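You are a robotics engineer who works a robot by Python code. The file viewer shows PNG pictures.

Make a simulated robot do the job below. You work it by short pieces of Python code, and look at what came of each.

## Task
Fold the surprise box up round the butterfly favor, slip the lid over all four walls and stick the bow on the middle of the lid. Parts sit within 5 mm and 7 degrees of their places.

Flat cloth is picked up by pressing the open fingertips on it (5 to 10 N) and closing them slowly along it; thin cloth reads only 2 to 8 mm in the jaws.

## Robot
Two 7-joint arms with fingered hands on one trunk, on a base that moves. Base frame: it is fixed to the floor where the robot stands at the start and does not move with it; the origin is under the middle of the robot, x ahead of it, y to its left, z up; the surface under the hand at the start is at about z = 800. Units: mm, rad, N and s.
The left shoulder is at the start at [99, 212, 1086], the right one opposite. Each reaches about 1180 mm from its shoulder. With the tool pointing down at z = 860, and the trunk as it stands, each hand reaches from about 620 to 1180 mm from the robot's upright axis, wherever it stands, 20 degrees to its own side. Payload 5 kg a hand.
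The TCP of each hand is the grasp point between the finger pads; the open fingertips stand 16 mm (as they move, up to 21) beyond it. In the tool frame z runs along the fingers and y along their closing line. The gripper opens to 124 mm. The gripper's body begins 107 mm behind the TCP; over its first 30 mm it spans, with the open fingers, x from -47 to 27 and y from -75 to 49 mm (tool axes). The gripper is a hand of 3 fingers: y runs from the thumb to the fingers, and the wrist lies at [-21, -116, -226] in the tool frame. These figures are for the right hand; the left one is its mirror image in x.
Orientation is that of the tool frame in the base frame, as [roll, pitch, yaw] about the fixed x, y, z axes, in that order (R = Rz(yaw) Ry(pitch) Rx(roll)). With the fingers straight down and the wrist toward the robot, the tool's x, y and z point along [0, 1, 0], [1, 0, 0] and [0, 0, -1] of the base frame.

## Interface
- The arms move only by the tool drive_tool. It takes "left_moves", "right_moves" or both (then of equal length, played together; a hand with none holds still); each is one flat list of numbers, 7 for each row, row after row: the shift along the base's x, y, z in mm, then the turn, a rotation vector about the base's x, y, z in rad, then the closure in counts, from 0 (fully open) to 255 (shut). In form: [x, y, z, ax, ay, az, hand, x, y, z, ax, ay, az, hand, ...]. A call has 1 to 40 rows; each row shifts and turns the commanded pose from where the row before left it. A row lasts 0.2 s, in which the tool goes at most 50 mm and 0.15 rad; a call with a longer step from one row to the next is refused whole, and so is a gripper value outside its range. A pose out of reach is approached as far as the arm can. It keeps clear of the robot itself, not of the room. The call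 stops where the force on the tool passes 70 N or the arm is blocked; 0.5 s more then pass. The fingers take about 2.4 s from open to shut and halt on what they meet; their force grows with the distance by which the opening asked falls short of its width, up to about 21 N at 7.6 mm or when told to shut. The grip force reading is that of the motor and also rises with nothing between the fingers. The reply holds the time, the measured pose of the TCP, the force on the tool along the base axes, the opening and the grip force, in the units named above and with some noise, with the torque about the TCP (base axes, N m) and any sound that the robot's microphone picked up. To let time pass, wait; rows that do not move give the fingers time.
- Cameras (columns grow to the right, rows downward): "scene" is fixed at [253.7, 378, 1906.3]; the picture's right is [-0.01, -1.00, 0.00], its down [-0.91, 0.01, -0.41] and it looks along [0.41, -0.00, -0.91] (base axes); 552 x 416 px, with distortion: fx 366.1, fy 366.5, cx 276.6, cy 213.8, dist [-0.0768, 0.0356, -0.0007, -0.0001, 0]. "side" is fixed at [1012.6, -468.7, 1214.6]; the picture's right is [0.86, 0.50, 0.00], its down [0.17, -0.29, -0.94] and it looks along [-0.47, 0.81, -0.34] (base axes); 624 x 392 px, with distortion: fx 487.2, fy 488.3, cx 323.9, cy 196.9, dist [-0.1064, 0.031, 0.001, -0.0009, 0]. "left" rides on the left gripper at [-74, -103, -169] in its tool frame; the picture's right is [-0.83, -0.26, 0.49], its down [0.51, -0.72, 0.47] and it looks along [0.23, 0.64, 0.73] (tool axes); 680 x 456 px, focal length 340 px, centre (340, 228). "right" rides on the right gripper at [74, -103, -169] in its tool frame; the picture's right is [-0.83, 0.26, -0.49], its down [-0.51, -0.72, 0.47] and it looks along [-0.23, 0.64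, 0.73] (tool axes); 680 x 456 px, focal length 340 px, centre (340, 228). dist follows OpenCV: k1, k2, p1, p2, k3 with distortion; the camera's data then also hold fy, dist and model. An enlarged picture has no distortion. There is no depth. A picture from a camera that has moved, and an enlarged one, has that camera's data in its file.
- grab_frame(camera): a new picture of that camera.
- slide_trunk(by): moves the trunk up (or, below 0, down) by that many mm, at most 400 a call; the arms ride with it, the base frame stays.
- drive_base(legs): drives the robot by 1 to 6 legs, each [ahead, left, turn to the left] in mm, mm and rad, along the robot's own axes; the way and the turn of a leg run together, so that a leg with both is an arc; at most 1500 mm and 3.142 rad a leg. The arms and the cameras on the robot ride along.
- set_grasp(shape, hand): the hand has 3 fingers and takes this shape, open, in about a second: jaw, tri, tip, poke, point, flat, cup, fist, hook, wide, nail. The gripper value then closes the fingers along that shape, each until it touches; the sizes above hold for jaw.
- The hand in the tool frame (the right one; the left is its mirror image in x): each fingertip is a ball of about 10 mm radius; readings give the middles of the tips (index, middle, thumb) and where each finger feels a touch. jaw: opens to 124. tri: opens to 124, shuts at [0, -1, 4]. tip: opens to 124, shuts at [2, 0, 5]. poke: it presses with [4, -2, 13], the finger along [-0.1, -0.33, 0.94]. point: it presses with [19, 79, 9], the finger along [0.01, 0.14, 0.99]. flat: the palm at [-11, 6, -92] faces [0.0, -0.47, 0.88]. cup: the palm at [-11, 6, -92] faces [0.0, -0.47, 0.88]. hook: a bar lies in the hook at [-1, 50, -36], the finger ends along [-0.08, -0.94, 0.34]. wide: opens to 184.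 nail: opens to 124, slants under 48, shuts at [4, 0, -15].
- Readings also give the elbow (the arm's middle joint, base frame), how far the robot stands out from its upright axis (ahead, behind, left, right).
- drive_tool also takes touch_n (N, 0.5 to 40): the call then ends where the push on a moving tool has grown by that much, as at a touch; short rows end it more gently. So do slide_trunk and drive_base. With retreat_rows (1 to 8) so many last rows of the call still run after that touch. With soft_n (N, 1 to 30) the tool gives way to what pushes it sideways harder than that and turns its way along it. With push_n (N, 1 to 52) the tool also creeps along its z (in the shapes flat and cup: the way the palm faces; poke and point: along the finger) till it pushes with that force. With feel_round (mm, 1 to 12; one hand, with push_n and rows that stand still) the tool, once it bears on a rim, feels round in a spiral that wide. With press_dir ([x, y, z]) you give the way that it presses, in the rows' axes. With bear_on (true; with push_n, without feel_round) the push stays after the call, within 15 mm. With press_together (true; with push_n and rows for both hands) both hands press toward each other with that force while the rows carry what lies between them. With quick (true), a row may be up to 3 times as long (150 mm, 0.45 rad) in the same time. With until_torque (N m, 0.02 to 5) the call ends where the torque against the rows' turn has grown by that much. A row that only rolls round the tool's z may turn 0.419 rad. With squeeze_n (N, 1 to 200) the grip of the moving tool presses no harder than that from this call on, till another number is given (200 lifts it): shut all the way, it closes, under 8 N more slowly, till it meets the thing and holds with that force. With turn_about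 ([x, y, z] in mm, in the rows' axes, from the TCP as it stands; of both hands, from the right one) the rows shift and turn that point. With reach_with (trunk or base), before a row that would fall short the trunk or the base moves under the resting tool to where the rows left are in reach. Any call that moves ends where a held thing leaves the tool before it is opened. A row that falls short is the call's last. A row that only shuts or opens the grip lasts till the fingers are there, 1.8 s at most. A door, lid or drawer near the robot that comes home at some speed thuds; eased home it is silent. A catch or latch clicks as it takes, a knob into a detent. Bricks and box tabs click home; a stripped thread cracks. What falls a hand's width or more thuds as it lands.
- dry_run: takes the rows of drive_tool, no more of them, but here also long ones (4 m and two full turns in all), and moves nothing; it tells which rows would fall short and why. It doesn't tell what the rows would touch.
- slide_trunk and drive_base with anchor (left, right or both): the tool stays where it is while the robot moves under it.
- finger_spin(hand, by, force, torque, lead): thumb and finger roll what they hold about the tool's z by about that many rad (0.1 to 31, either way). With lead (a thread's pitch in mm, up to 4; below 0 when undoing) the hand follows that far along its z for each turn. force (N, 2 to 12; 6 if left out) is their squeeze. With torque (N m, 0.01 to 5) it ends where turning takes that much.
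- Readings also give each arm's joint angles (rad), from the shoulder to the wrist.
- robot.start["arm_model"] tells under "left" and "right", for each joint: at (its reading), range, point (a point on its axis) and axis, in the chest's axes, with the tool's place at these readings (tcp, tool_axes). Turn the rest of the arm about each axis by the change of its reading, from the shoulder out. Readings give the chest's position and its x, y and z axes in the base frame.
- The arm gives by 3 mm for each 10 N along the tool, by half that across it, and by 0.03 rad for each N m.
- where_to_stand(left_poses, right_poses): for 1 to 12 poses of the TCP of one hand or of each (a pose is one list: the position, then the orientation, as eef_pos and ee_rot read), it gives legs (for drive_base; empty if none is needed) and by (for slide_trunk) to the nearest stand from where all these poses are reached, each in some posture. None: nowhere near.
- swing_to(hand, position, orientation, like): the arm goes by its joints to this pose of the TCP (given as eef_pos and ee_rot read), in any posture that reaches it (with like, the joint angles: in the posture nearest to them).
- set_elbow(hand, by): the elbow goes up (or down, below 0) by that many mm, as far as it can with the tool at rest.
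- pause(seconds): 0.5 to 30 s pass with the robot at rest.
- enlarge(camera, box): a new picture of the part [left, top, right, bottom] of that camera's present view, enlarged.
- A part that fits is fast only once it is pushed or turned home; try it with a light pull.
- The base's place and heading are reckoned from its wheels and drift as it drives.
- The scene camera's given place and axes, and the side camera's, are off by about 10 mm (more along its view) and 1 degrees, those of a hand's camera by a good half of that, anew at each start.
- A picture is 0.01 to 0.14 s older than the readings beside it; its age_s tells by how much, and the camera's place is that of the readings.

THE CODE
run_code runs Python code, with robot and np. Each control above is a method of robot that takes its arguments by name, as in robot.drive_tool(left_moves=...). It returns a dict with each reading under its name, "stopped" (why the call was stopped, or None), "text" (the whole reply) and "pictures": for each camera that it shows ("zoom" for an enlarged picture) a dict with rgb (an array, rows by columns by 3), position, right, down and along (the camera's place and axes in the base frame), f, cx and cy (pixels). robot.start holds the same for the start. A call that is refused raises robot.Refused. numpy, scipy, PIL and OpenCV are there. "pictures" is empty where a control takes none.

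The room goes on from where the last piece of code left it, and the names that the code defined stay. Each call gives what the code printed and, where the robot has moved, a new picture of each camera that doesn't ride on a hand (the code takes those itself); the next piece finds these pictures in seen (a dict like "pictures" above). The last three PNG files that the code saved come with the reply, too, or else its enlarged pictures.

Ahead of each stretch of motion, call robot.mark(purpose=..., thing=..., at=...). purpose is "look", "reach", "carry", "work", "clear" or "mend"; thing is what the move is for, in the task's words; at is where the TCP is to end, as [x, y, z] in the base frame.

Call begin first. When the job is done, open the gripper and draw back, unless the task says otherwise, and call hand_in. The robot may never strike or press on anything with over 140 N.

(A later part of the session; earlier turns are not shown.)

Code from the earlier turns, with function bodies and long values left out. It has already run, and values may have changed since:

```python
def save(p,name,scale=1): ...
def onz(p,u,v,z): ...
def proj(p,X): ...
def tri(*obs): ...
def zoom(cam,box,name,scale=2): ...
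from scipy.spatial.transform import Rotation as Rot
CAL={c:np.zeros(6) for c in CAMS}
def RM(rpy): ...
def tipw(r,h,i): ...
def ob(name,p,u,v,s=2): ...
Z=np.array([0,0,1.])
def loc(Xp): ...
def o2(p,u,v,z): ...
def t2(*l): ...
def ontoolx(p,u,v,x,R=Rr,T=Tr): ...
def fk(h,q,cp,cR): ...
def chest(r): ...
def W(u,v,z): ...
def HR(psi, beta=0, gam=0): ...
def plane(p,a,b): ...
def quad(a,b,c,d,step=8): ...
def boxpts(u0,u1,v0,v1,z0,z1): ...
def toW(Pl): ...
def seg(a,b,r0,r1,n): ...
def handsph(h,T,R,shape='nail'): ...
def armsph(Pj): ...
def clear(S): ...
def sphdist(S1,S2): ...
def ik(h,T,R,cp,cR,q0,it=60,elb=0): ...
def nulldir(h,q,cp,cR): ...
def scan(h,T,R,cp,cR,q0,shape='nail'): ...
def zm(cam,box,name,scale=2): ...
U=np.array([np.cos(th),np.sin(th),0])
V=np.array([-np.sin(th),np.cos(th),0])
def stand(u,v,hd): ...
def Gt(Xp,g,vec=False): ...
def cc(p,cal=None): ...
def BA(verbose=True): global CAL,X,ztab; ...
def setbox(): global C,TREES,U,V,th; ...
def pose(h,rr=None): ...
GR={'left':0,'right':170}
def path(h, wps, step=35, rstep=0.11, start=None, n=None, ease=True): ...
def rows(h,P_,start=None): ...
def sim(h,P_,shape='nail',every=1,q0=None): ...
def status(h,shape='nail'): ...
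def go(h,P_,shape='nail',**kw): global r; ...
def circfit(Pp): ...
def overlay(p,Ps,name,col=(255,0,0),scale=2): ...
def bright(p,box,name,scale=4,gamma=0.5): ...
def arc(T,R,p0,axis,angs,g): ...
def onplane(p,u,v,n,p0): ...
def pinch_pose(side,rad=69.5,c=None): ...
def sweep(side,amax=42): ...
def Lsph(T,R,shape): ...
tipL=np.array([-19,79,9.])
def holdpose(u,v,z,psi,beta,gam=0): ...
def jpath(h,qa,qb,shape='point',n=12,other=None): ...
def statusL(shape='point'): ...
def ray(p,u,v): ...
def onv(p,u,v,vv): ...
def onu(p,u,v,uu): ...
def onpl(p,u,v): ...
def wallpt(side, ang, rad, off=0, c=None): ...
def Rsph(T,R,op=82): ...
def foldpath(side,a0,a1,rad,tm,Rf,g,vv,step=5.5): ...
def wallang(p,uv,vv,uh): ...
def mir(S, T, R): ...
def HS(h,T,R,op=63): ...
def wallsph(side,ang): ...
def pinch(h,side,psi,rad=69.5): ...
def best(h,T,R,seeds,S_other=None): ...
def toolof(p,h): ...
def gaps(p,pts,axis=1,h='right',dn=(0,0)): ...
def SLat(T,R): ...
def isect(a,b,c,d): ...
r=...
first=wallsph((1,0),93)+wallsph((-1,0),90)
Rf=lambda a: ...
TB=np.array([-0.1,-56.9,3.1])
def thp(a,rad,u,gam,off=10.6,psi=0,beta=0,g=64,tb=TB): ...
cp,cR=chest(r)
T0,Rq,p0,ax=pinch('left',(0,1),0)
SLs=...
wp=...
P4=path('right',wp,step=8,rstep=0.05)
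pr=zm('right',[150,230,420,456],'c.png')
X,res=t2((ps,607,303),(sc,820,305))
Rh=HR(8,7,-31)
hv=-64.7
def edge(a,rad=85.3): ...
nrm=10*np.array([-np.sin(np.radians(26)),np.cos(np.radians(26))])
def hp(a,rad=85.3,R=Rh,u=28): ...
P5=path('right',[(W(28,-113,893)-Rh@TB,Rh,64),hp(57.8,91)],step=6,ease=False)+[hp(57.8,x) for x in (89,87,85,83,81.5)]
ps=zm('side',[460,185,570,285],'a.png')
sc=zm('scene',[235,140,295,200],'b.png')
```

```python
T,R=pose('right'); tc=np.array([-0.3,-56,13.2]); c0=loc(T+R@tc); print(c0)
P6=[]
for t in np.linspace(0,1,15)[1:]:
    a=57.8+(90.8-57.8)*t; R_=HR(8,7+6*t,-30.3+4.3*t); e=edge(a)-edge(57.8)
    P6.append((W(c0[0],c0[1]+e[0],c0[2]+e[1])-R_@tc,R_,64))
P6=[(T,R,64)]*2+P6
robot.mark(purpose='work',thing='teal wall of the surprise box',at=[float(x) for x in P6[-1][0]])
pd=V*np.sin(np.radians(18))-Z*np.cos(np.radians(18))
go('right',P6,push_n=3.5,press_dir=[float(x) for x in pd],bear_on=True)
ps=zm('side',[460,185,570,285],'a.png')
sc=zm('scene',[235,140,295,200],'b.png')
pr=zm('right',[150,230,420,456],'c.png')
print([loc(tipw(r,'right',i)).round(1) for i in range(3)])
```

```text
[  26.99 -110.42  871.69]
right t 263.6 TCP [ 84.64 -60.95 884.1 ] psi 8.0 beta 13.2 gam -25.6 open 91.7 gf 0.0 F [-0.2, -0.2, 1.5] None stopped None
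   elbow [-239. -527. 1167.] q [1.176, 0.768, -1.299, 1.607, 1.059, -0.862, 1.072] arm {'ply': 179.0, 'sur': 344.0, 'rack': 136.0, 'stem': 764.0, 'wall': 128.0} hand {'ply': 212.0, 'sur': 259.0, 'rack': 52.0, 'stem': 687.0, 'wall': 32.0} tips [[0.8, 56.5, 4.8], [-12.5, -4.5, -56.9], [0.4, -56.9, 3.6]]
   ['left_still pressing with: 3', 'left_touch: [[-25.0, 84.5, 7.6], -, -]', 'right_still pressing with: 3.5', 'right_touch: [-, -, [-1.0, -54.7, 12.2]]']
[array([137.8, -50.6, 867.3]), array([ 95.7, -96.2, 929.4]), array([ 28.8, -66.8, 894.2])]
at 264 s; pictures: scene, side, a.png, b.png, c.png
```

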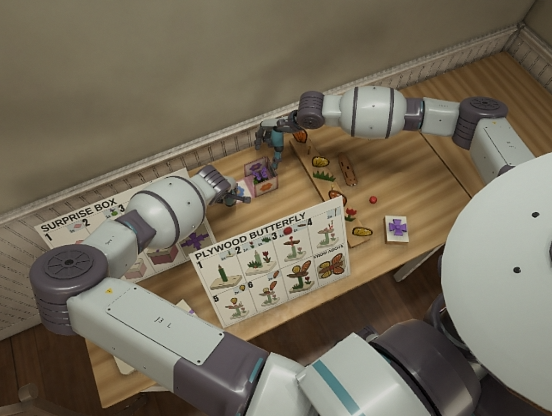

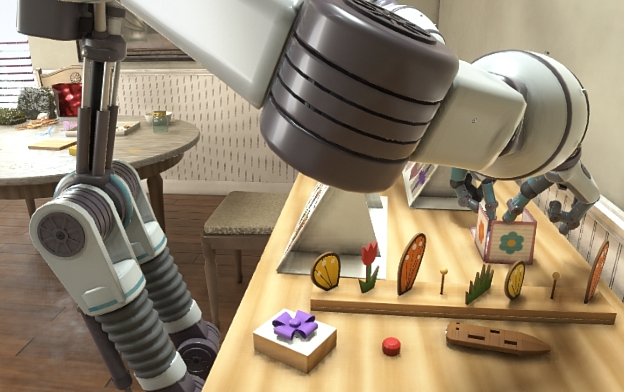

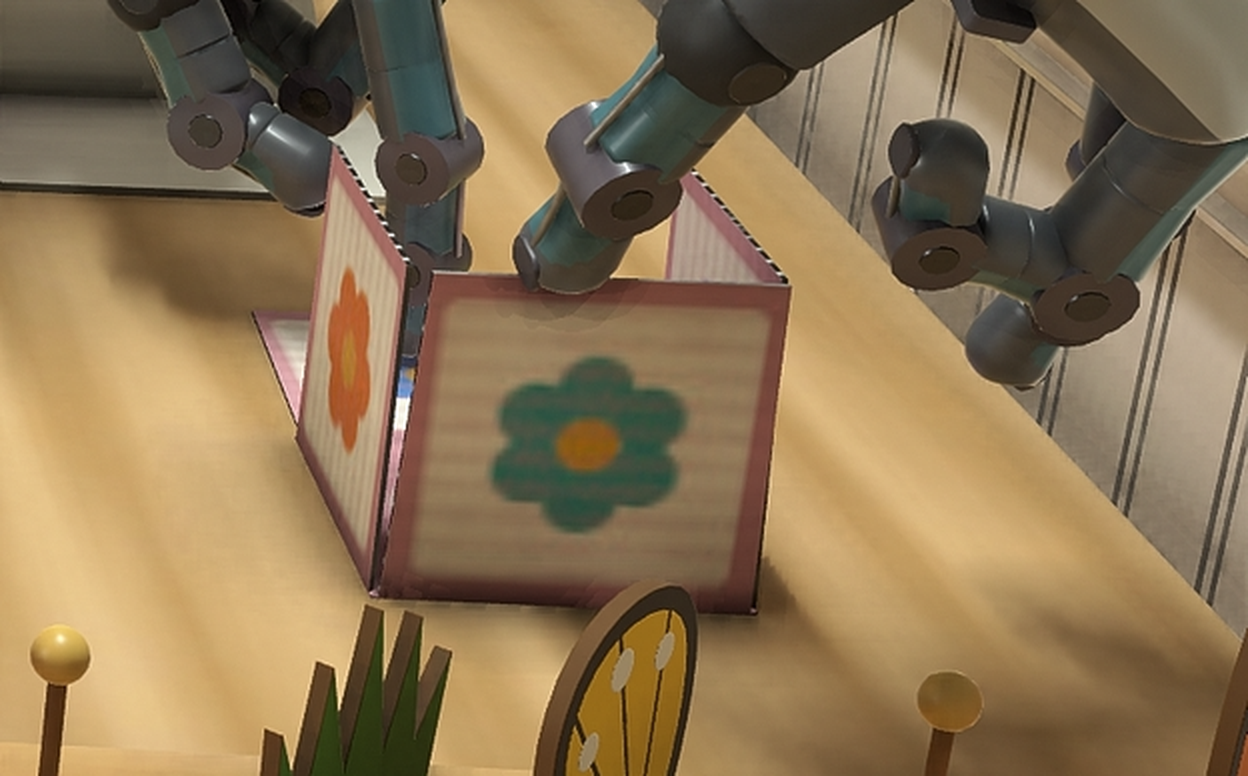

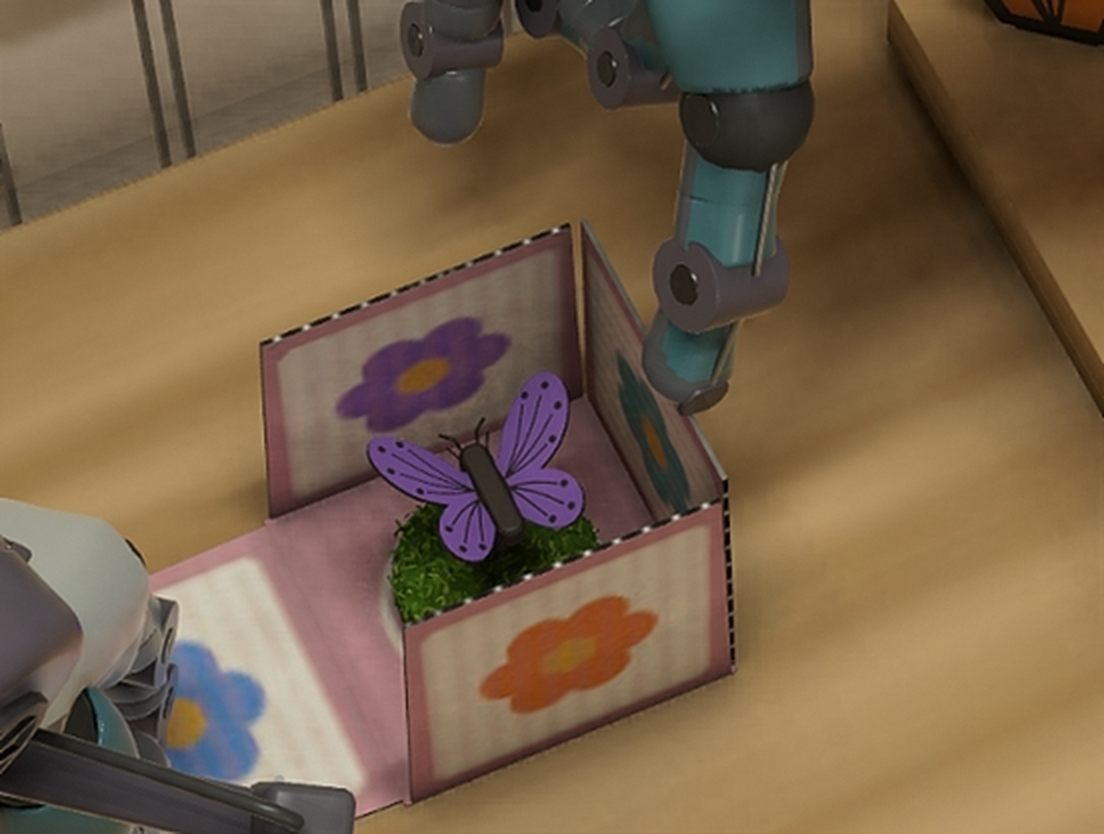

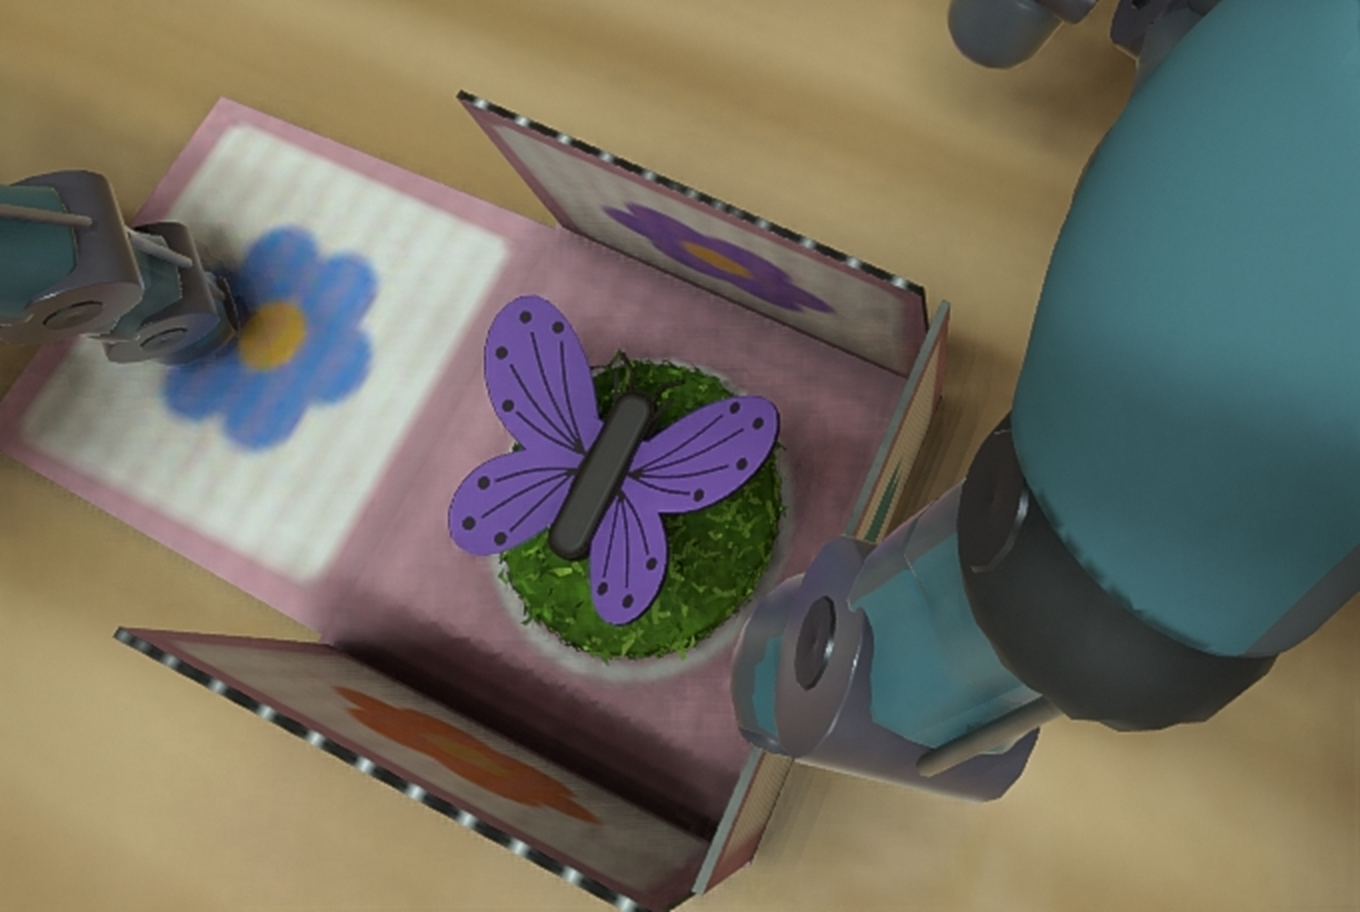

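```python
pr=zm('right',[90,220,330,400],'c.png')
SRn=HS('right',*pose('right'),92)+armsph(fk('right',r['right_joint angles'],cp,cR)[2])
print('arc clearance',sphdist(SRn,SLs))
TL,RL=pose('left')
PL=path('left',[(TL+np.array([0,0,14])+U*6,RL,0),(T0+np.array([0,0,42]),Rq,0)],step=16,rstep=0.09)
for T,R,g in PL:
    S=SLat(T,R); print(loc(T).round(),loc(T+R@tipL).round(),min(clear(S).values()),round(sphdist(S,SRn)),round(sphdist(S,first)))
sim('left',PL,every=2)
print(CAL)
```

```text
arc clearance 41.66697790055625
[-16. 137. 845.] [ 38.  85. 814.] 26.0 127 61
[-10. 137. 849.] [ 47.  86. 819.] 26.0 130 59
[ -3. 134. 850.] [ 59.  88. 822.] 29.0 132 56
[  5. 129. 850.] [ 72.  87. 826.] 36.0 133 53
[ 14. 121. 851.] [ 85.  85. 830.] 45.0 125 50
[ 24. 111. 851.] [ 97.  80. 834.] 55.0 116 45
[ 33. 102. 851.] [109.  75. 837.] 67.0 108 39
[ 40.  93. 851.] [117.  71. 839.] 77.0 101 31
0 [-16. 137. 845.] True elb [-300.  450. 1331.] sur 52.0 hand sur 26.0 [ 1.72  0.6  -2.12  1.7   1.1  -0.74  0.64]
2 [ -3. 134. 850.] True elb [-302.  452. 1324.] ply 56.0 hand sur 29.0 [ 1.7   0.61 -2.09  1.72  0.95 -0.77  0.84]
4 [ 14. 121. 851.] True elb [-299.  446. 1305.] ply 46.0 hand sur 45.0 [ 1.65  0.59 -2.04  1.73  0.76 -0.87  1.1 ]
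6 [ 33. 102. 851.] True elb [-290.  430. 1286.] ply 41.0 hand sur 67.0 [ 1.61  0.55 -1.99  1.72  0.63 -0.97  1.3 ]
7 [ 40.  93. 851.] True elb [-286.  422. 1279.] ply 40.0 hand sur 77.0 [ 1.59  0.53 -1.97  1.71  0.59 -1.01  1.36]
{'scene': array([ -6.19,   3.32, -10.74,   0.02,  -0.  ,   0.  ]), 'side': array([-2.61, -1.58,  0.09,  0.  ,  0.01,  0.  ]), 'left': array([-2.39, -2.5 , -5.04, -0.  , -0.01, -0.  ]), 'right': array([-0.98, -1.87, -3.45, -0.01,  0.  ,  0.01]), 'G': array([-0.05, -4.98, -0.01])}
at 264 s; pictures: c.png
```

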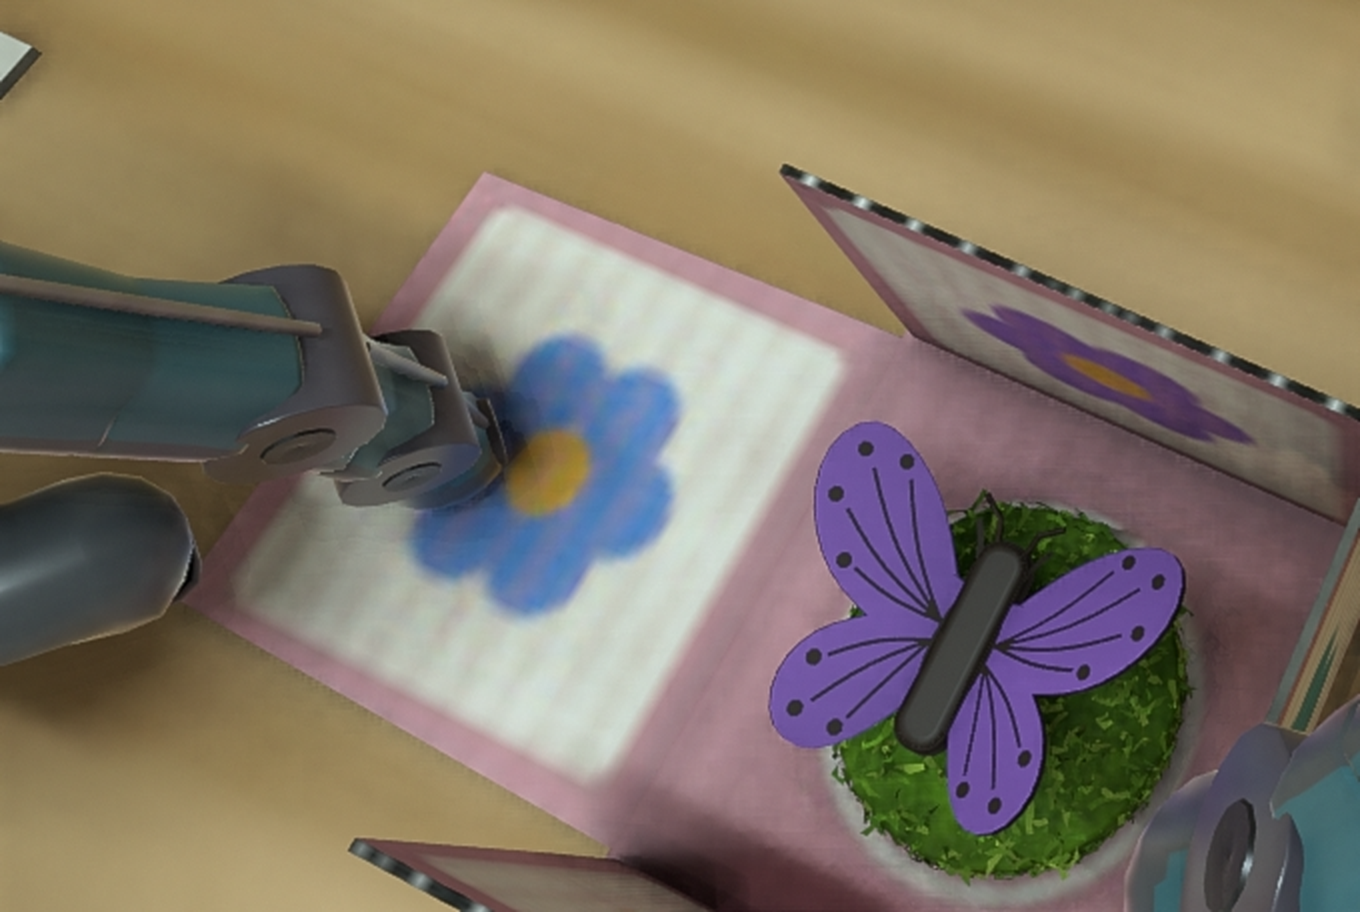

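```python
for uv in ((486,172),(184,603),(902,336),(608,855)): print(loc(o2(pr,*uv,801.2)).round(1))
robot.mark(purpose='reach',thing='blue wall of the surprise box',at=[float(x) for x in T0])
r=robot.drive_tool(left_moves=rows('left',PL)); statusL()
r=robot.set_grasp(shape='nail',hand='left'); GR['left']=0; status('left')
ez=r['left_elbow'][2]; print(ez)
if ez<1335:
    r=robot.set_elbow(hand='left',by=float(1345-ez)); status('left')
status('right')
pr=zm('right',[90,220,330,400],'c.png')
pl=robot.grab_frame(camera='left')['pictures']['left']; pl['cam']='left'; save(pl,'b.png',2)
```

```text
[ 79.4 111.9 801.2]
[ -2.2 111.4 801.2]
[ 82.3  27.3 801.2]
[ -6.5  27.7 801.2]
left t 265.8 TCP [ 40.12  93.39 849.7 ] tip [117.6   70.59 837.06] psi -4.0 beta 0.5 gam -9.1 F [-0.4, -0.3, -0.1] None stopped None
   elbow [-283.  420. 1277.] q [1.588, 0.527, -1.976, 1.702, 0.595, -1.012, 1.353] arm {'ply': 41.0, 'sur': 85.0, 'rack': 262.0, 'stem': 260.0, 'wall': 235.0} hand {'ply': 88.0, 'sur': 77.0, 'rack': 185.0, 'stem': 461.0, 'wall': 80.0} tips [[-18.7, 77.0, -0.1], [13.9, -9.4, -68.3], [-23.1, 36.8, -31.3]]
left t 266.7 TCP [ 39.85  93.51 849.5 ] psi -4.0 beta 0.5 gam -9.2 open 118.9 gf 0.0 F [-0.7, 0.6, -0.4] None stopped None
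   elbow [-284.  420. 1280.] q [1.588, 0.527, -1.976, 1.702, 0.595, -1.012, 1.353] arm {'ply': 41.0, 'sur': 85.0, 'rack': 262.0, 'stem': 260.0, 'wall': 235.0} hand {'ply': 88.0, 'sur': 77.0, 'rack': 185.0, 'stem': 461.0, 'wall': 89.0} tips [[-0.7, 70.9, 2.8], [13.0, -4.7, -57.2], [-1.9, -63.4, 5.4]]
   ['right_still pressing with: 3.5', 'right_touch: [-, -, [2.3, -54.9, 12.3]]']
1279.6
left t 267.9 TCP [ 39.74  93.78 849.5 ] psi -4.0 beta 0.5 gam -9.2 open 110.3 gf 0.0 F [0.8, 0.4, 0.0] None stopped None
   elbow [-258.  396. 1335.] q [1.745, 0.45, -2.201, 1.703, 0.635, -0.915, 1.522] arm {'ply': 57.0, 'sur': 87.0, 'rack': 262.0, 'stem': 317.0, 'wall': 234.0} hand {'ply': 87.0, 'sur': 77.0, 'rack': 185.0, 'stem': 460.0, 'wall': 89.0} tips [[-0.5, 71.5, 2.6], [12.4, -4.5, -57.1], [-0.4, -71.1, 2.1]]
   ['right_still pressing with: 3.5', 'right_touch: [-, -, [5.4, -58.8, 13.3]]']
right t 267.9 TCP [ 84.   -58.47 881.3 ] psi 8.1 beta 13.2 gam -25.6 open 93.9 gf 0.1 F [0.7, 0.1, 2.5] None stopped None
   elbow [-239. -525. 1168.] q [1.173, 0.764, -1.3, 1.6, 1.061, -0.86, 1.068] arm {'ply': 179.0, 'sur': 343.0, 'rack': 133.0, 'stem': 764.0, 'wall': 126.0} hand {'ply': 211.0, 'sur': 257.0, 'rack': 52.0, 'stem': 684.0, 'wall': 33.0} tips [[0.8, 56.5, 4.8], [-12.5, -4.5, -56.9], [-0.3, -58.3, 3.7]]
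   ['right_still pressing with: 3.5', 'right_touch: [-, -, [5.4, -58.8, 13.3]]']
at 269 s; pictures: scene, side, c.png, b.png
```

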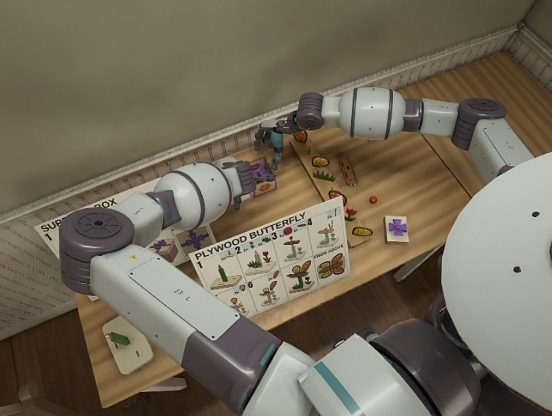

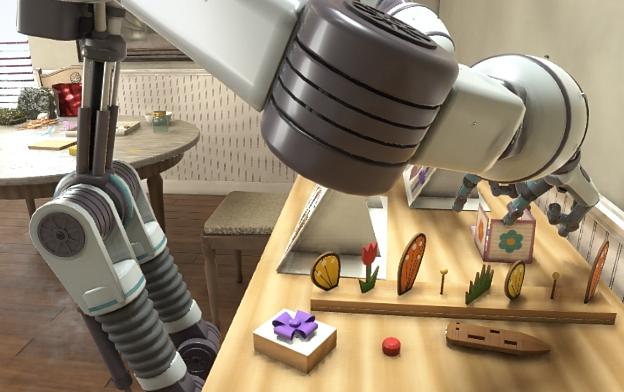

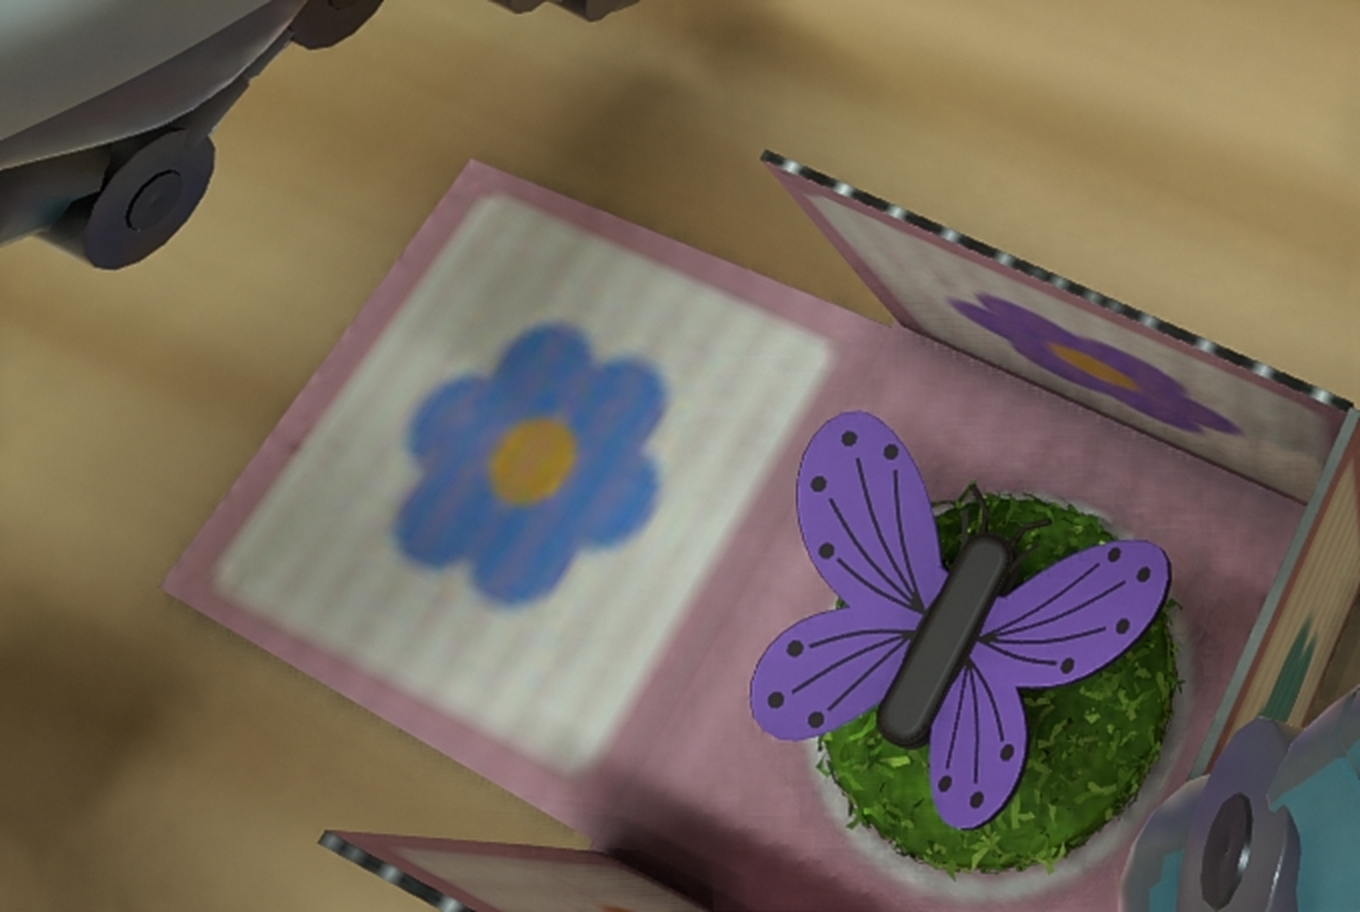

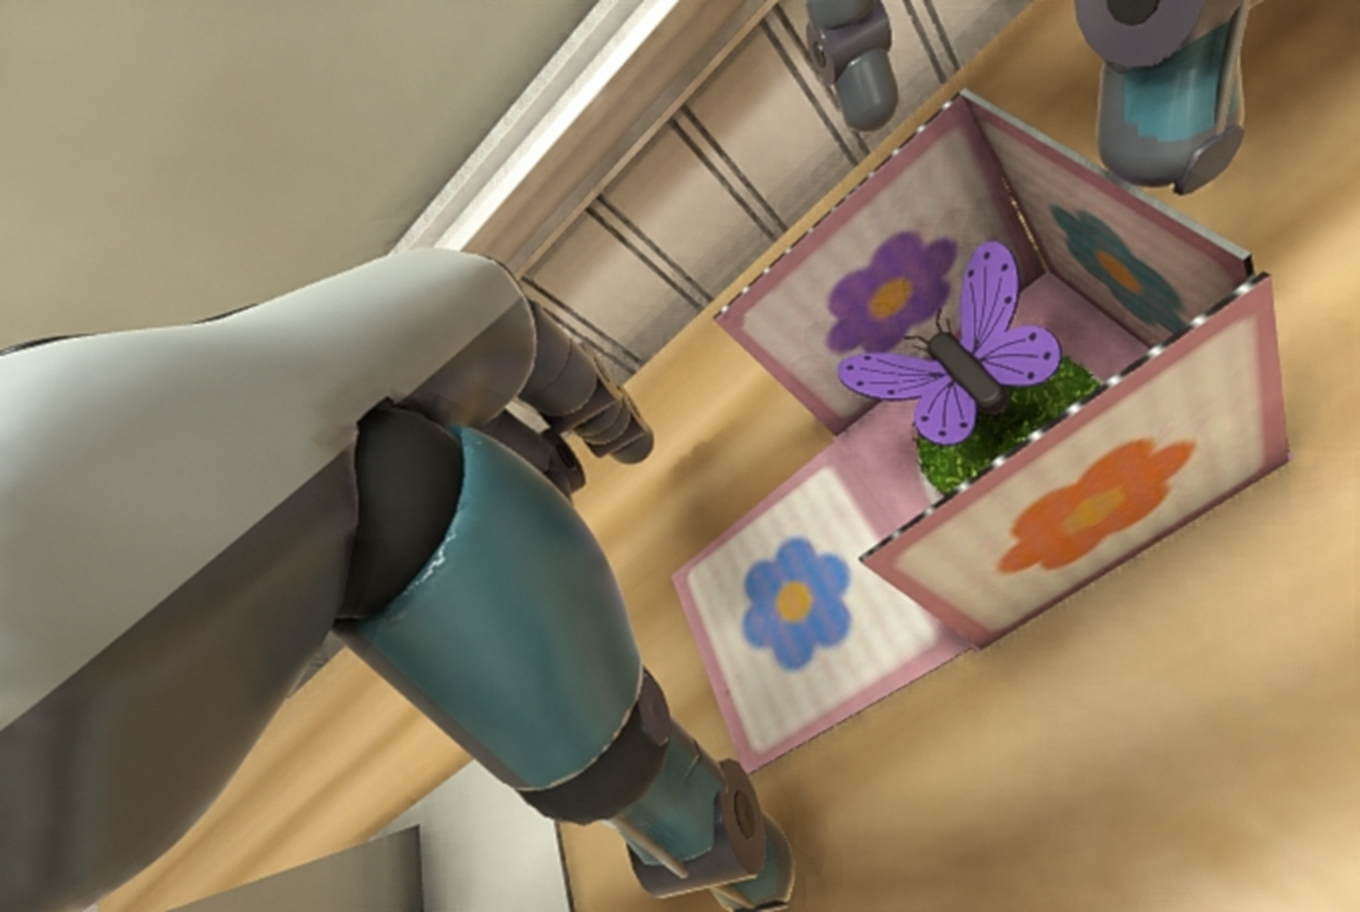

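```python
ps=zm('side',[470,195,550,275],'a.png')
sc=zm('scene',[235,140,295,200],'b.png')
pl=zm('left',[470,20,660,150],'c.png')
for k in ('right_eef_pos','right_fingertips','right_wrist_force'): print(k,r[k])
print(loc(np.array(pr['position'])), loc(toolof(pr,'right')[0]))
p2=robot.grab_frame(camera='right'); print(p2['text'][:1500])
```

```text
right_eef_pos [955.9, 410.9, 881.3]
right_fingertips [[0.8, 56.5, 4.8], [-12.5, -4.5, -56.9], [-0.3, -58.3, 3.7]]
right_wrist_force [0.7, 0.1, 2.5]
[  28.18  -75.58 1084.4 ] [ 84.5 -59.  881.2]
taken
at 273 s; pictures: a.png, b.png, c.png
```

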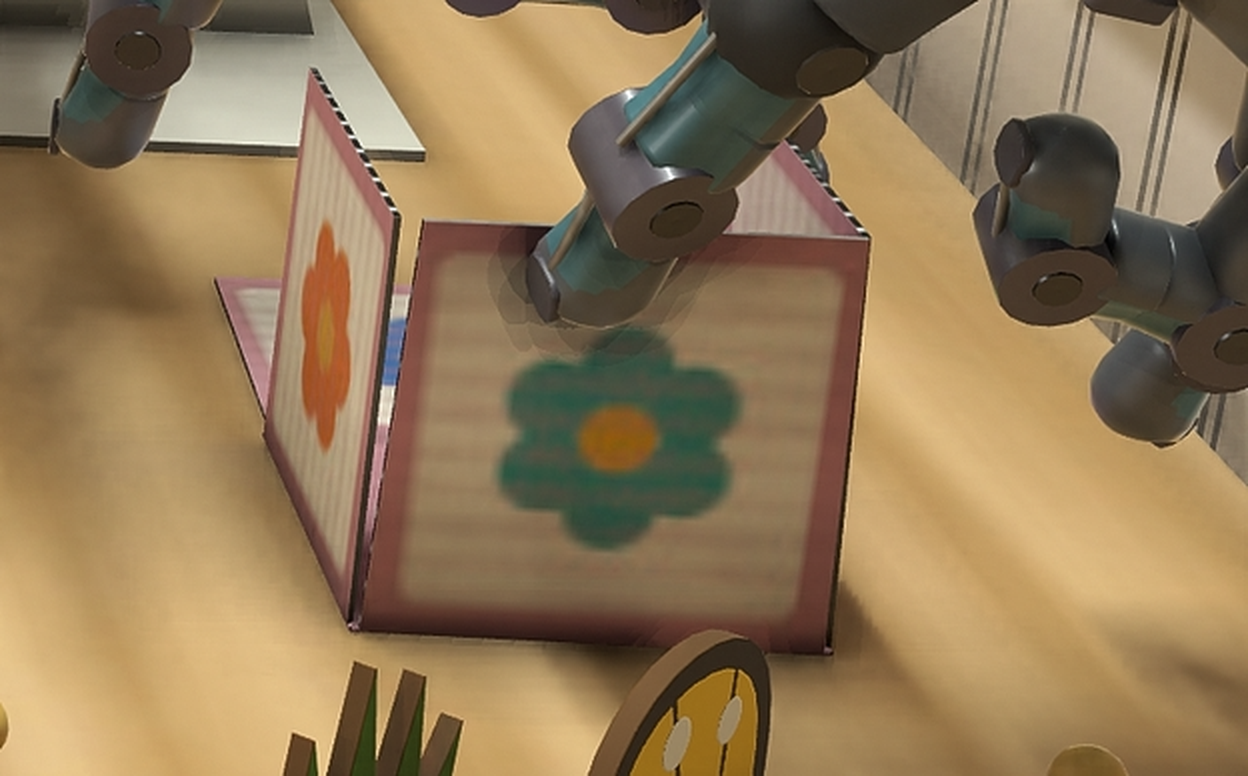

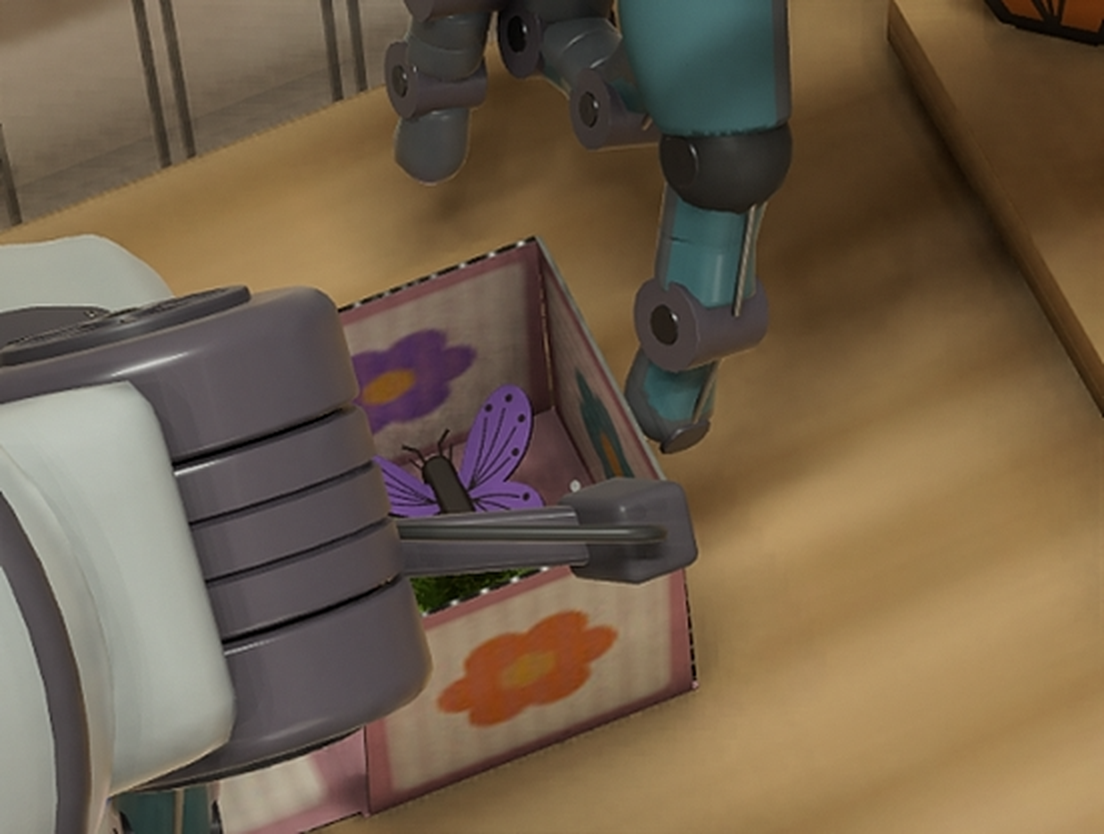

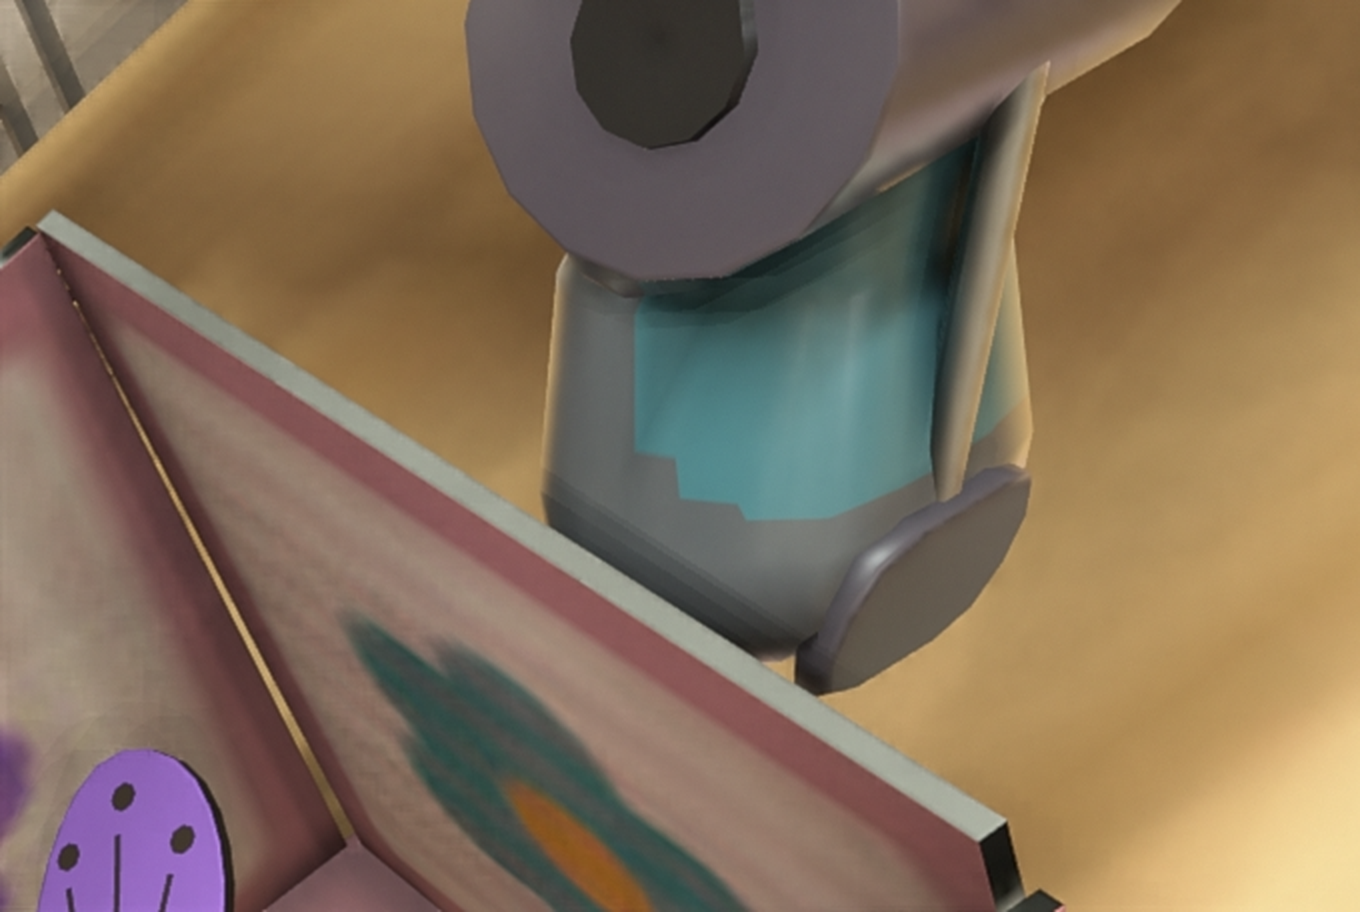

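```python
pr=zm('right',[110,220,400,456],'c.png')
Tn,Rn=toolof(pr,'right'); print(loc(Tn),loc(Tn+Rn@TB))
for a,b in (((354,627),(695,688)),((829,651),(552,407)),((868,236),(536,238)),((264,436),(368,815))):
    X,res=t2((ps,*a),(sc,*b)); print(loc(X).round(1),res)
```

```text
[ 85.32 -55.38 870.38] [ 29.63 -62.07 880.43]
[ -6.7 -52.5 799.5] [0.6 0.6]
[ 83.4 -54.5 799.8] [0. 0.]
[ 79.  -50.9 885. ] [0.3 0.3]
[ -5.3  36.3 799.8] [0. 0.]
at 275 s; pictures: c.png
```

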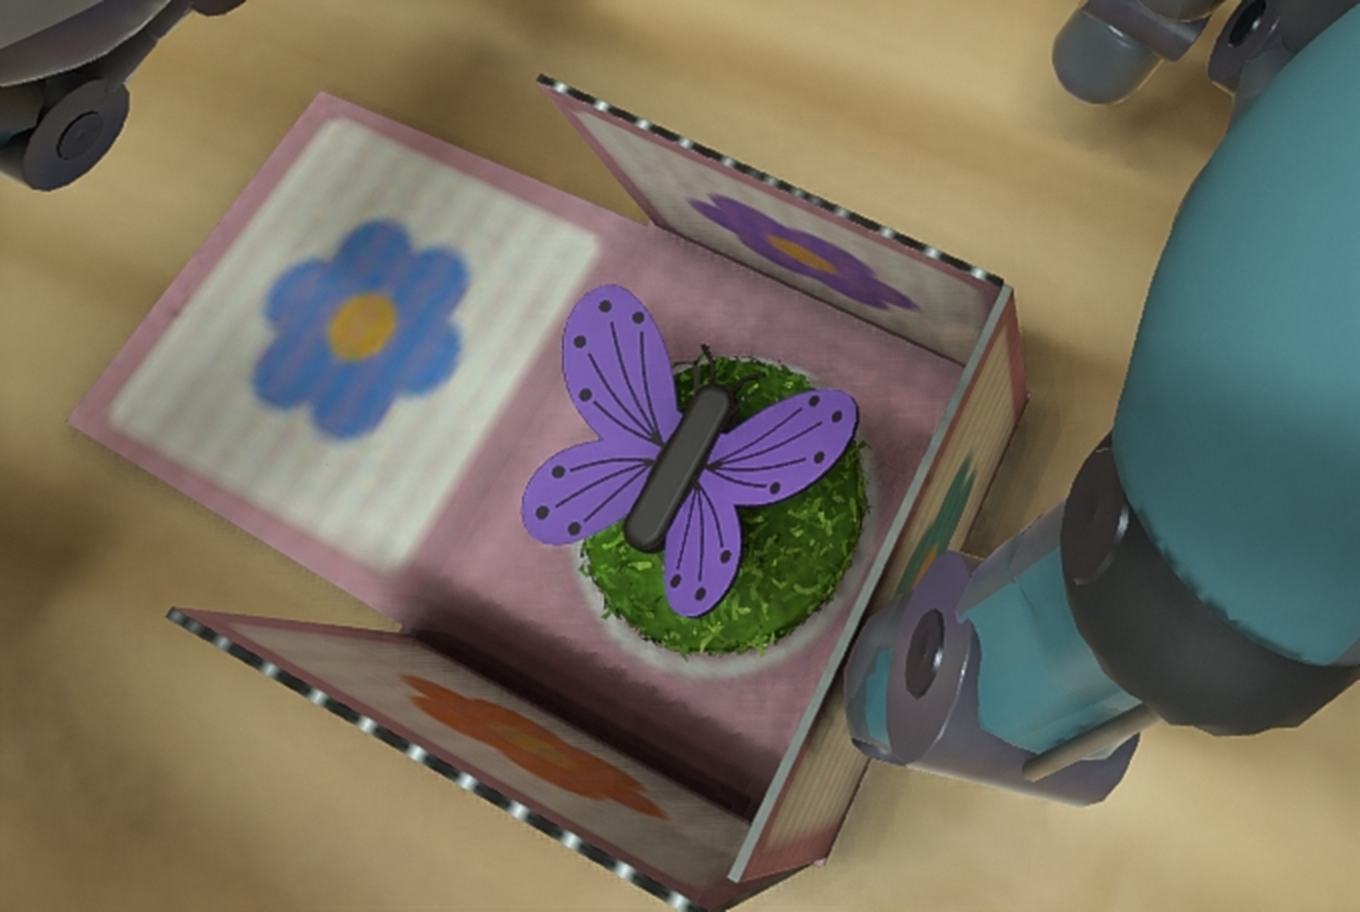

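```python
for a,b in (((837,416),(527,415)),((813,401),(517,396))):
    X,res=t2((pr,*a),(sc,*b)); print('wing dots',loc(X).round(1),res)
for uv in ((857,405),(835,390),(800,394),(610,285),(700,395),(650,535)): print(loc(o2(pr,*uv,862)).round(1))
for uv in ((322,92),(68,420)): print('blue',loc(o2(pr,*uv,801.2)).round(1))
for uv in ((540,77),(1003,282),(170,612)): print('tops',loc(o2(pr,*uv,885.5)).round(1))
bc=np.array([39.0,-9.0])
T0,Rq,p0,ax=pinch('left',(0,1),-1.2)
LP=[(T0,Rq,124)]+arc(T0,Rq,p0,ax,[10,20,30],132)
qL=np.array(r['left_joint angles']); SLs=[]
for T,R,g in LP:
    qL,ok=ik('left',T,R,cp,cR,qL); Pj=fk('left',qL,cp,cR)[2]; S=HS('left',T,R,75)+armsph(Pj); SLs+=S
    print(loc(T).round(),ok,loc(Pj[3]).round(),min(clear(armsph(Pj)).values()),min(clear(HS('left',T,R,75)).values()),qL.round(2))
def RJ(T,R): return mir(Lsph(T,R,'shut'),T,R)
qR=np.array(r['right_joint angles']); res=[]
for v0 in (-32,-25):
  for beta in (-8,0,8,16):
    for gam in (-25,-32,-40,-48):
        R=HR(-1.2,beta,gam); T=W(79.7,v0,877)-R@np.array([0,0,4.5])
        q,ok=ik('right',T,R,cp,cR,qR); Pj=fk('right',q,cp,cR)[2]; S=RJ(T,R)+armsph(Pj); c=clear(S)
        res.append((round(sphdist(S,SLs)),min(c.values()),min(c,key=c.get),v0,beta,gam,ok,q.round(2)))
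for a in res: print(a)
```

```text
wing dots [ 54.3 -32.5 854.8] [3.6 3.6]
wing dots [ 53.4 -30.1 866.5] [3.5 3.5]
[ 58.6 -33.3 862. ]
[ 59.4 -29.  862. ]
[ 56.6 -24.1 862. ]
[ 60.   13.2 862. ]
[ 50.1  -9.4 862. ]
[ 28.5 -12.8 862. ]
blue [ 82.3 121.  801.2]
blue [  1.3 123.3 801.2]
tops [ 81.6  32.2 885.5]
tops [ 80.  -49.4 885.5]
tops [ -5.1  34.5 885.5]
[ 40. 105. 809.] True [-261.  395. 1312.] 36.0 59.0 [ 1.69  0.45 -2.21  1.65  0.56 -0.86  1.54]
[ 40. 103. 821.] True [-239.  359. 1327.] 48.0 87.0 [ 1.73  0.36 -2.25  1.65  0.61 -1.02  1.49]
[ 40.  98. 832.] True [-220.  318. 1336.] 55.0 88.0 [ 1.75  0.27 -2.29  1.63  0.66 -1.17  1.44]
[ 40.  92. 843.] True [-205.  273. 1339.] 60.0 88.0 [ 1.76  0.17 -2.32  1.59  0.71 -1.31  1.38]
(-47, 71.0, 'wall', -32, -8, -25, np.True_, array([ 1.  ,  0.76, -1.24,  1.8 ,  0.29, -0.87,  1.58]))
(-35, 60.0, 'rack', -32, -8, -32, np.True_, array([ 0.93,  0.78, -1.17,  1.79,  0.29, -0.73,  1.6 ]))
(-14, 43.0, 'rack', -32, -8, -40, np.True_, array([ 0.85,  0.78, -1.09,  1.76,  0.3 , -0.57,  1.6 ]))
(9, 27.0, 'rack', -32, -8, -48, np.True_, array([ 0.76,  0.77, -1.  ,  1.72,  0.35, -0.42,  1.57]))
(-18, 65.0, 'wall', -32, 0, -25, np.True_, array([ 1.08,  0.75, -1.28,  1.76,  0.51, -0.89,  1.51]))
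(-12, 58.0, 'rack', -32, 0, -32, np.True_, array([ 1.02,  0.78, -1.23,  1.75,  0.52, -0.76,  1.53]))
(2, 41.0, 'rack', -32, 0, -40, np.True_, array([ 0.94,  0.79, -1.16,  1.73,  0.54, -0.61,  1.54]))
(19, 23.0, 'rack', -32, 0, -48, np.True_, array([ 0.86,  0.8 , -1.09,  1.7 ,  0.58, -0.46,  1.53]))
(11, 57.0, 'wall', -32, 8, -25, np.True_, array([ 1.14,  0.74, -1.3 ,  1.7 ,  0.73, -0.92,  1.42]))
(15, 56.0, 'rack', -32, 8, -32, np.True_, array([ 1.08,  0.77, -1.26,  1.7 ,  0.75, -0.8 ,  1.44]))
(24, 37.0, 'rack', -32, 8, -40, np.True_, array([ 1.01,  0.79, -1.2 ,  1.69,  0.77, -0.66,  1.45]))
(36, 19.0, 'rack', -32, 8, -48, np.True_, array([ 0.94,  0.8 , -1.15,  1.67,  0.82, -0.52,  1.44]))
(26, 44.0, 'wall', -32, 16, -25, np.True_, array([ 1.18,  0.71, -1.3 ,  1.62,  0.93, -0.97,  1.33]))
(30, 46.0, 'wall', -32, 16, -32, np.True_, array([ 1.12,  0.75, -1.26,  1.63,  0.96, -0.86,  1.34]))
(33, 35.0, 'rack', -32, 16, -40, np.True_, array([ 1.06,  0.77, -1.22,  1.63,  0.99, -0.73,  1.36]))
(35, 16.0, 'rack', -32, 16, -48, np.True_, array([ 1.  ,  0.79, -1.18,  1.63,  1.04, -0.59,  1.36]))
(-49, 71.0, 'wall', -25, -8, -25, np.True_, array([ 1.01,  0.74, -1.25,  1.8 ,  0.28, -0.88,  1.58]))
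(-40, 66.0, 'rack', -25, -8, -32, np.True_, array([ 0.94,  0.76, -1.18,  1.78,  0.28, -0.74,  1.6 ]))
(-21, 49.0, 'rack', -25, -8, -40, np.True_, array([ 0.85,  0.77, -1.09,  1.76,  0.3 , -0.58,  1.61]))
(2, 32.0, 'rack', -25, -8, -48, np.True_, array([ 0.76,  0.76, -1.  ,  1.72,  0.34, -0.42,  1.58]))
(-19, 65.0, 'wall', -25, 0, -25, np.True_, array([ 1.08,  0.74, -1.28,  1.75,  0.51, -0.9 ,  1.51]))
(-15, 64.0, 'rack', -25, 0, -32, np.True_, array([ 1.02,  0.77, -1.23,  1.75,  0.51, -0.77,  1.54]))
(-3, 46.0, 'rack', -25, 0, -40, np.True_, array([ 0.94,  0.78, -1.16,  1.73,  0.53, -0.62,  1.55]))
(14, 28.0, 'rack', -25, 0, -48, np.True_, array([ 0.87,  0.79, -1.1 ,  1.7 ,  0.57, -0.47,  1.54]))
(11, 56.0, 'wall', -25, 8, -25, np.True_, array([ 1.14,  0.73, -1.3 ,  1.69,  0.73, -0.93,  1.43]))
(13, 57.0, 'wall', -25, 8, -32, np.True_, array([ 1.08,  0.75, -1.26,  1.69,  0.74, -0.81,  1.45]))
(20, 42.0, 'rack', -25, 8, -40, np.True_, array([ 1.01,  0.78, -1.21,  1.69,  0.76, -0.67,  1.46]))
(30, 24.0, 'rack', -25, 8, -48, np.True_, array([ 0.94,  0.79, -1.15,  1.67,  0.8 , -0.53,  1.46]))
(19, 44.0, 'wall', -25, 16, -25, np.True_, array([ 1.18,  0.7 , -1.3 ,  1.62,  0.93, -0.97,  1.33]))
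(24, 46.0, 'wall', -25, 16, -32, np.True_, array([ 1.13,  0.73, -1.26,  1.63,  0.95, -0.86,  1.35]))
(27, 40.0, 'rack', -25, 16, -40, np.True_, array([ 1.06,  0.76, -1.22,  1.63,  0.98, -0.73,  1.37]))
(29, 21.0, 'rack', -25, 16, -48, np.True_, array([ 1.  ,  0.78, -1.18,  1.62,  1.02, -0.6 ,  1.37]))
at 275 s; pictures: none, as the robot has not moved
```

```python
Rp=HR(-1.2,16,-32); Tp=W(82.8,-31,876)-Rp@np.array([0,0,4.5])
Tn,Rn=toolof(zm('right',[110,220,400,456],'c.png'),'right')
r['right_eef_pos']=list(Tn); r['right_ee_rot']=list(Rot.from_matrix(Rn).as_euler('xyz'))
Rm=HR(6,14,-27); Rm2=HR(3,15,-29)
P7=path('right',[(W(29,-78,878)-Rn@TB,Rn,64),(W(28,-93,879)-Rm@TB,Rm,64),(W(28,-94,898)-Rm@TB,Rm,64),(W(83,-72,908),Rm2,64)],step=11,rstep=0.06)
SLh=HS('left',*pose('left'),120)+armsph(fk('left',r['left_joint angles'],cp,cR)[2])
print([(min(clear(HS('right',T,R,92)).values()),round(sphdist(HS('right',T,R,92),SLh))) for T,R,g in P7])
Th,Rh_=P7[-1][:2]; print(clear(handsph('right',Th,Rh_,'jaw')),[loc(Th+Rh_@np.array(p)).round() for p in ([9,71,4],[-16,72,5],[0,-72,2])])
robot.mark(purpose='mend',thing='surprise box: new hold on the purple wall',at=[float(x) for x in Tp])
go('right',P7)
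r=robot.set_grasp(shape='jaw',hand='right'); GR['right']=0
P8=path('right',[(W(83,-52,910),Rp,130),(Tp+np.array([0,0,25]),Rp,230)],step=10,rstep=0.06)
print(len(P8))
go('right',P8,'jaw',squeeze_n=8)
ps=zm('side',[470,195,570,285],'a.png')
pl=zm('left',[340,20,660,260],'b.png')
pr=zm('right',[150,220,440,456],'c.png')
print([loc(tipw(r,'right',i)).round(1) for i in range(3)])
```

```text
[(27.0, 98), (28.0, 102), (24.0, 110), (18.0, 115), (25.0, 120), (29.0, 126), (29.0, 121), (30.0, 113), (30.0, 106)]
{'ply': 212.0, 'sur': 276.0, 'rack': 54.0, 'stem': 689.0, 'wall': 16.0} [array([151., -59., 890.]), array([150., -80., 878.]), array([ 13., -75., 925.])]
right t 279.4 TCP [ 81.99 -72.69 907.2 ] psi 3.1 beta 15.2 gam -27.8 open 92.3 gf 0.1 F [0.1, -0.1, 0.0] None stopped None
   elbow [-250. -544. 1178.] q [1.173, 0.808, -1.269, 1.656, 1.065, -0.892, 1.185] arm {'ply': 187.0, 'sur': 362.0, 'rack': 157.0, 'stem': 780.0, 'wall': 133.0} hand {'ply': 212.0, 'sur': 277.0, 'rack': 53.0, 'stem': 693.0, 'wall': 35.0} tips [[0.8, 56.5, 4.8], [-12.5, -4.5, -56.9], [-0.9, -56.4, 3.1]]
13
right t 283.5 TCP [ 85.49 -32.49 905.4 ] psi -1.4 beta 15.9 gam -30.6 open 13.9 gf 2.5 F [-0.7, -0.2, 0.3] None stopped None
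   elbow [-244. -525. 1160.] q [1.141, 0.75, -1.244, 1.655, 0.967, -0.895, 1.351] arm {'ply': 163.0, 'sur': 326.0, 'rack': 150.0, 'stem': 744.0, 'wall': 141.0} hand {'ply': 198.0, 'sur': 238.0, 'rack': 69.0, 'stem': 651.0, 'wall': 16.0} tips [[9.0, 15.7, 4.9], [-15.8, 16.7, 4.5], [0.3, -18.4, 4.0]]
[array([101. , -22.6, 901.7]), array([ 97.9, -43.8, 889.1]), array([ 67. , -29.6, 907.3])]
at 285 s; pictures: scene, side, a.png, b.png, c.png
```

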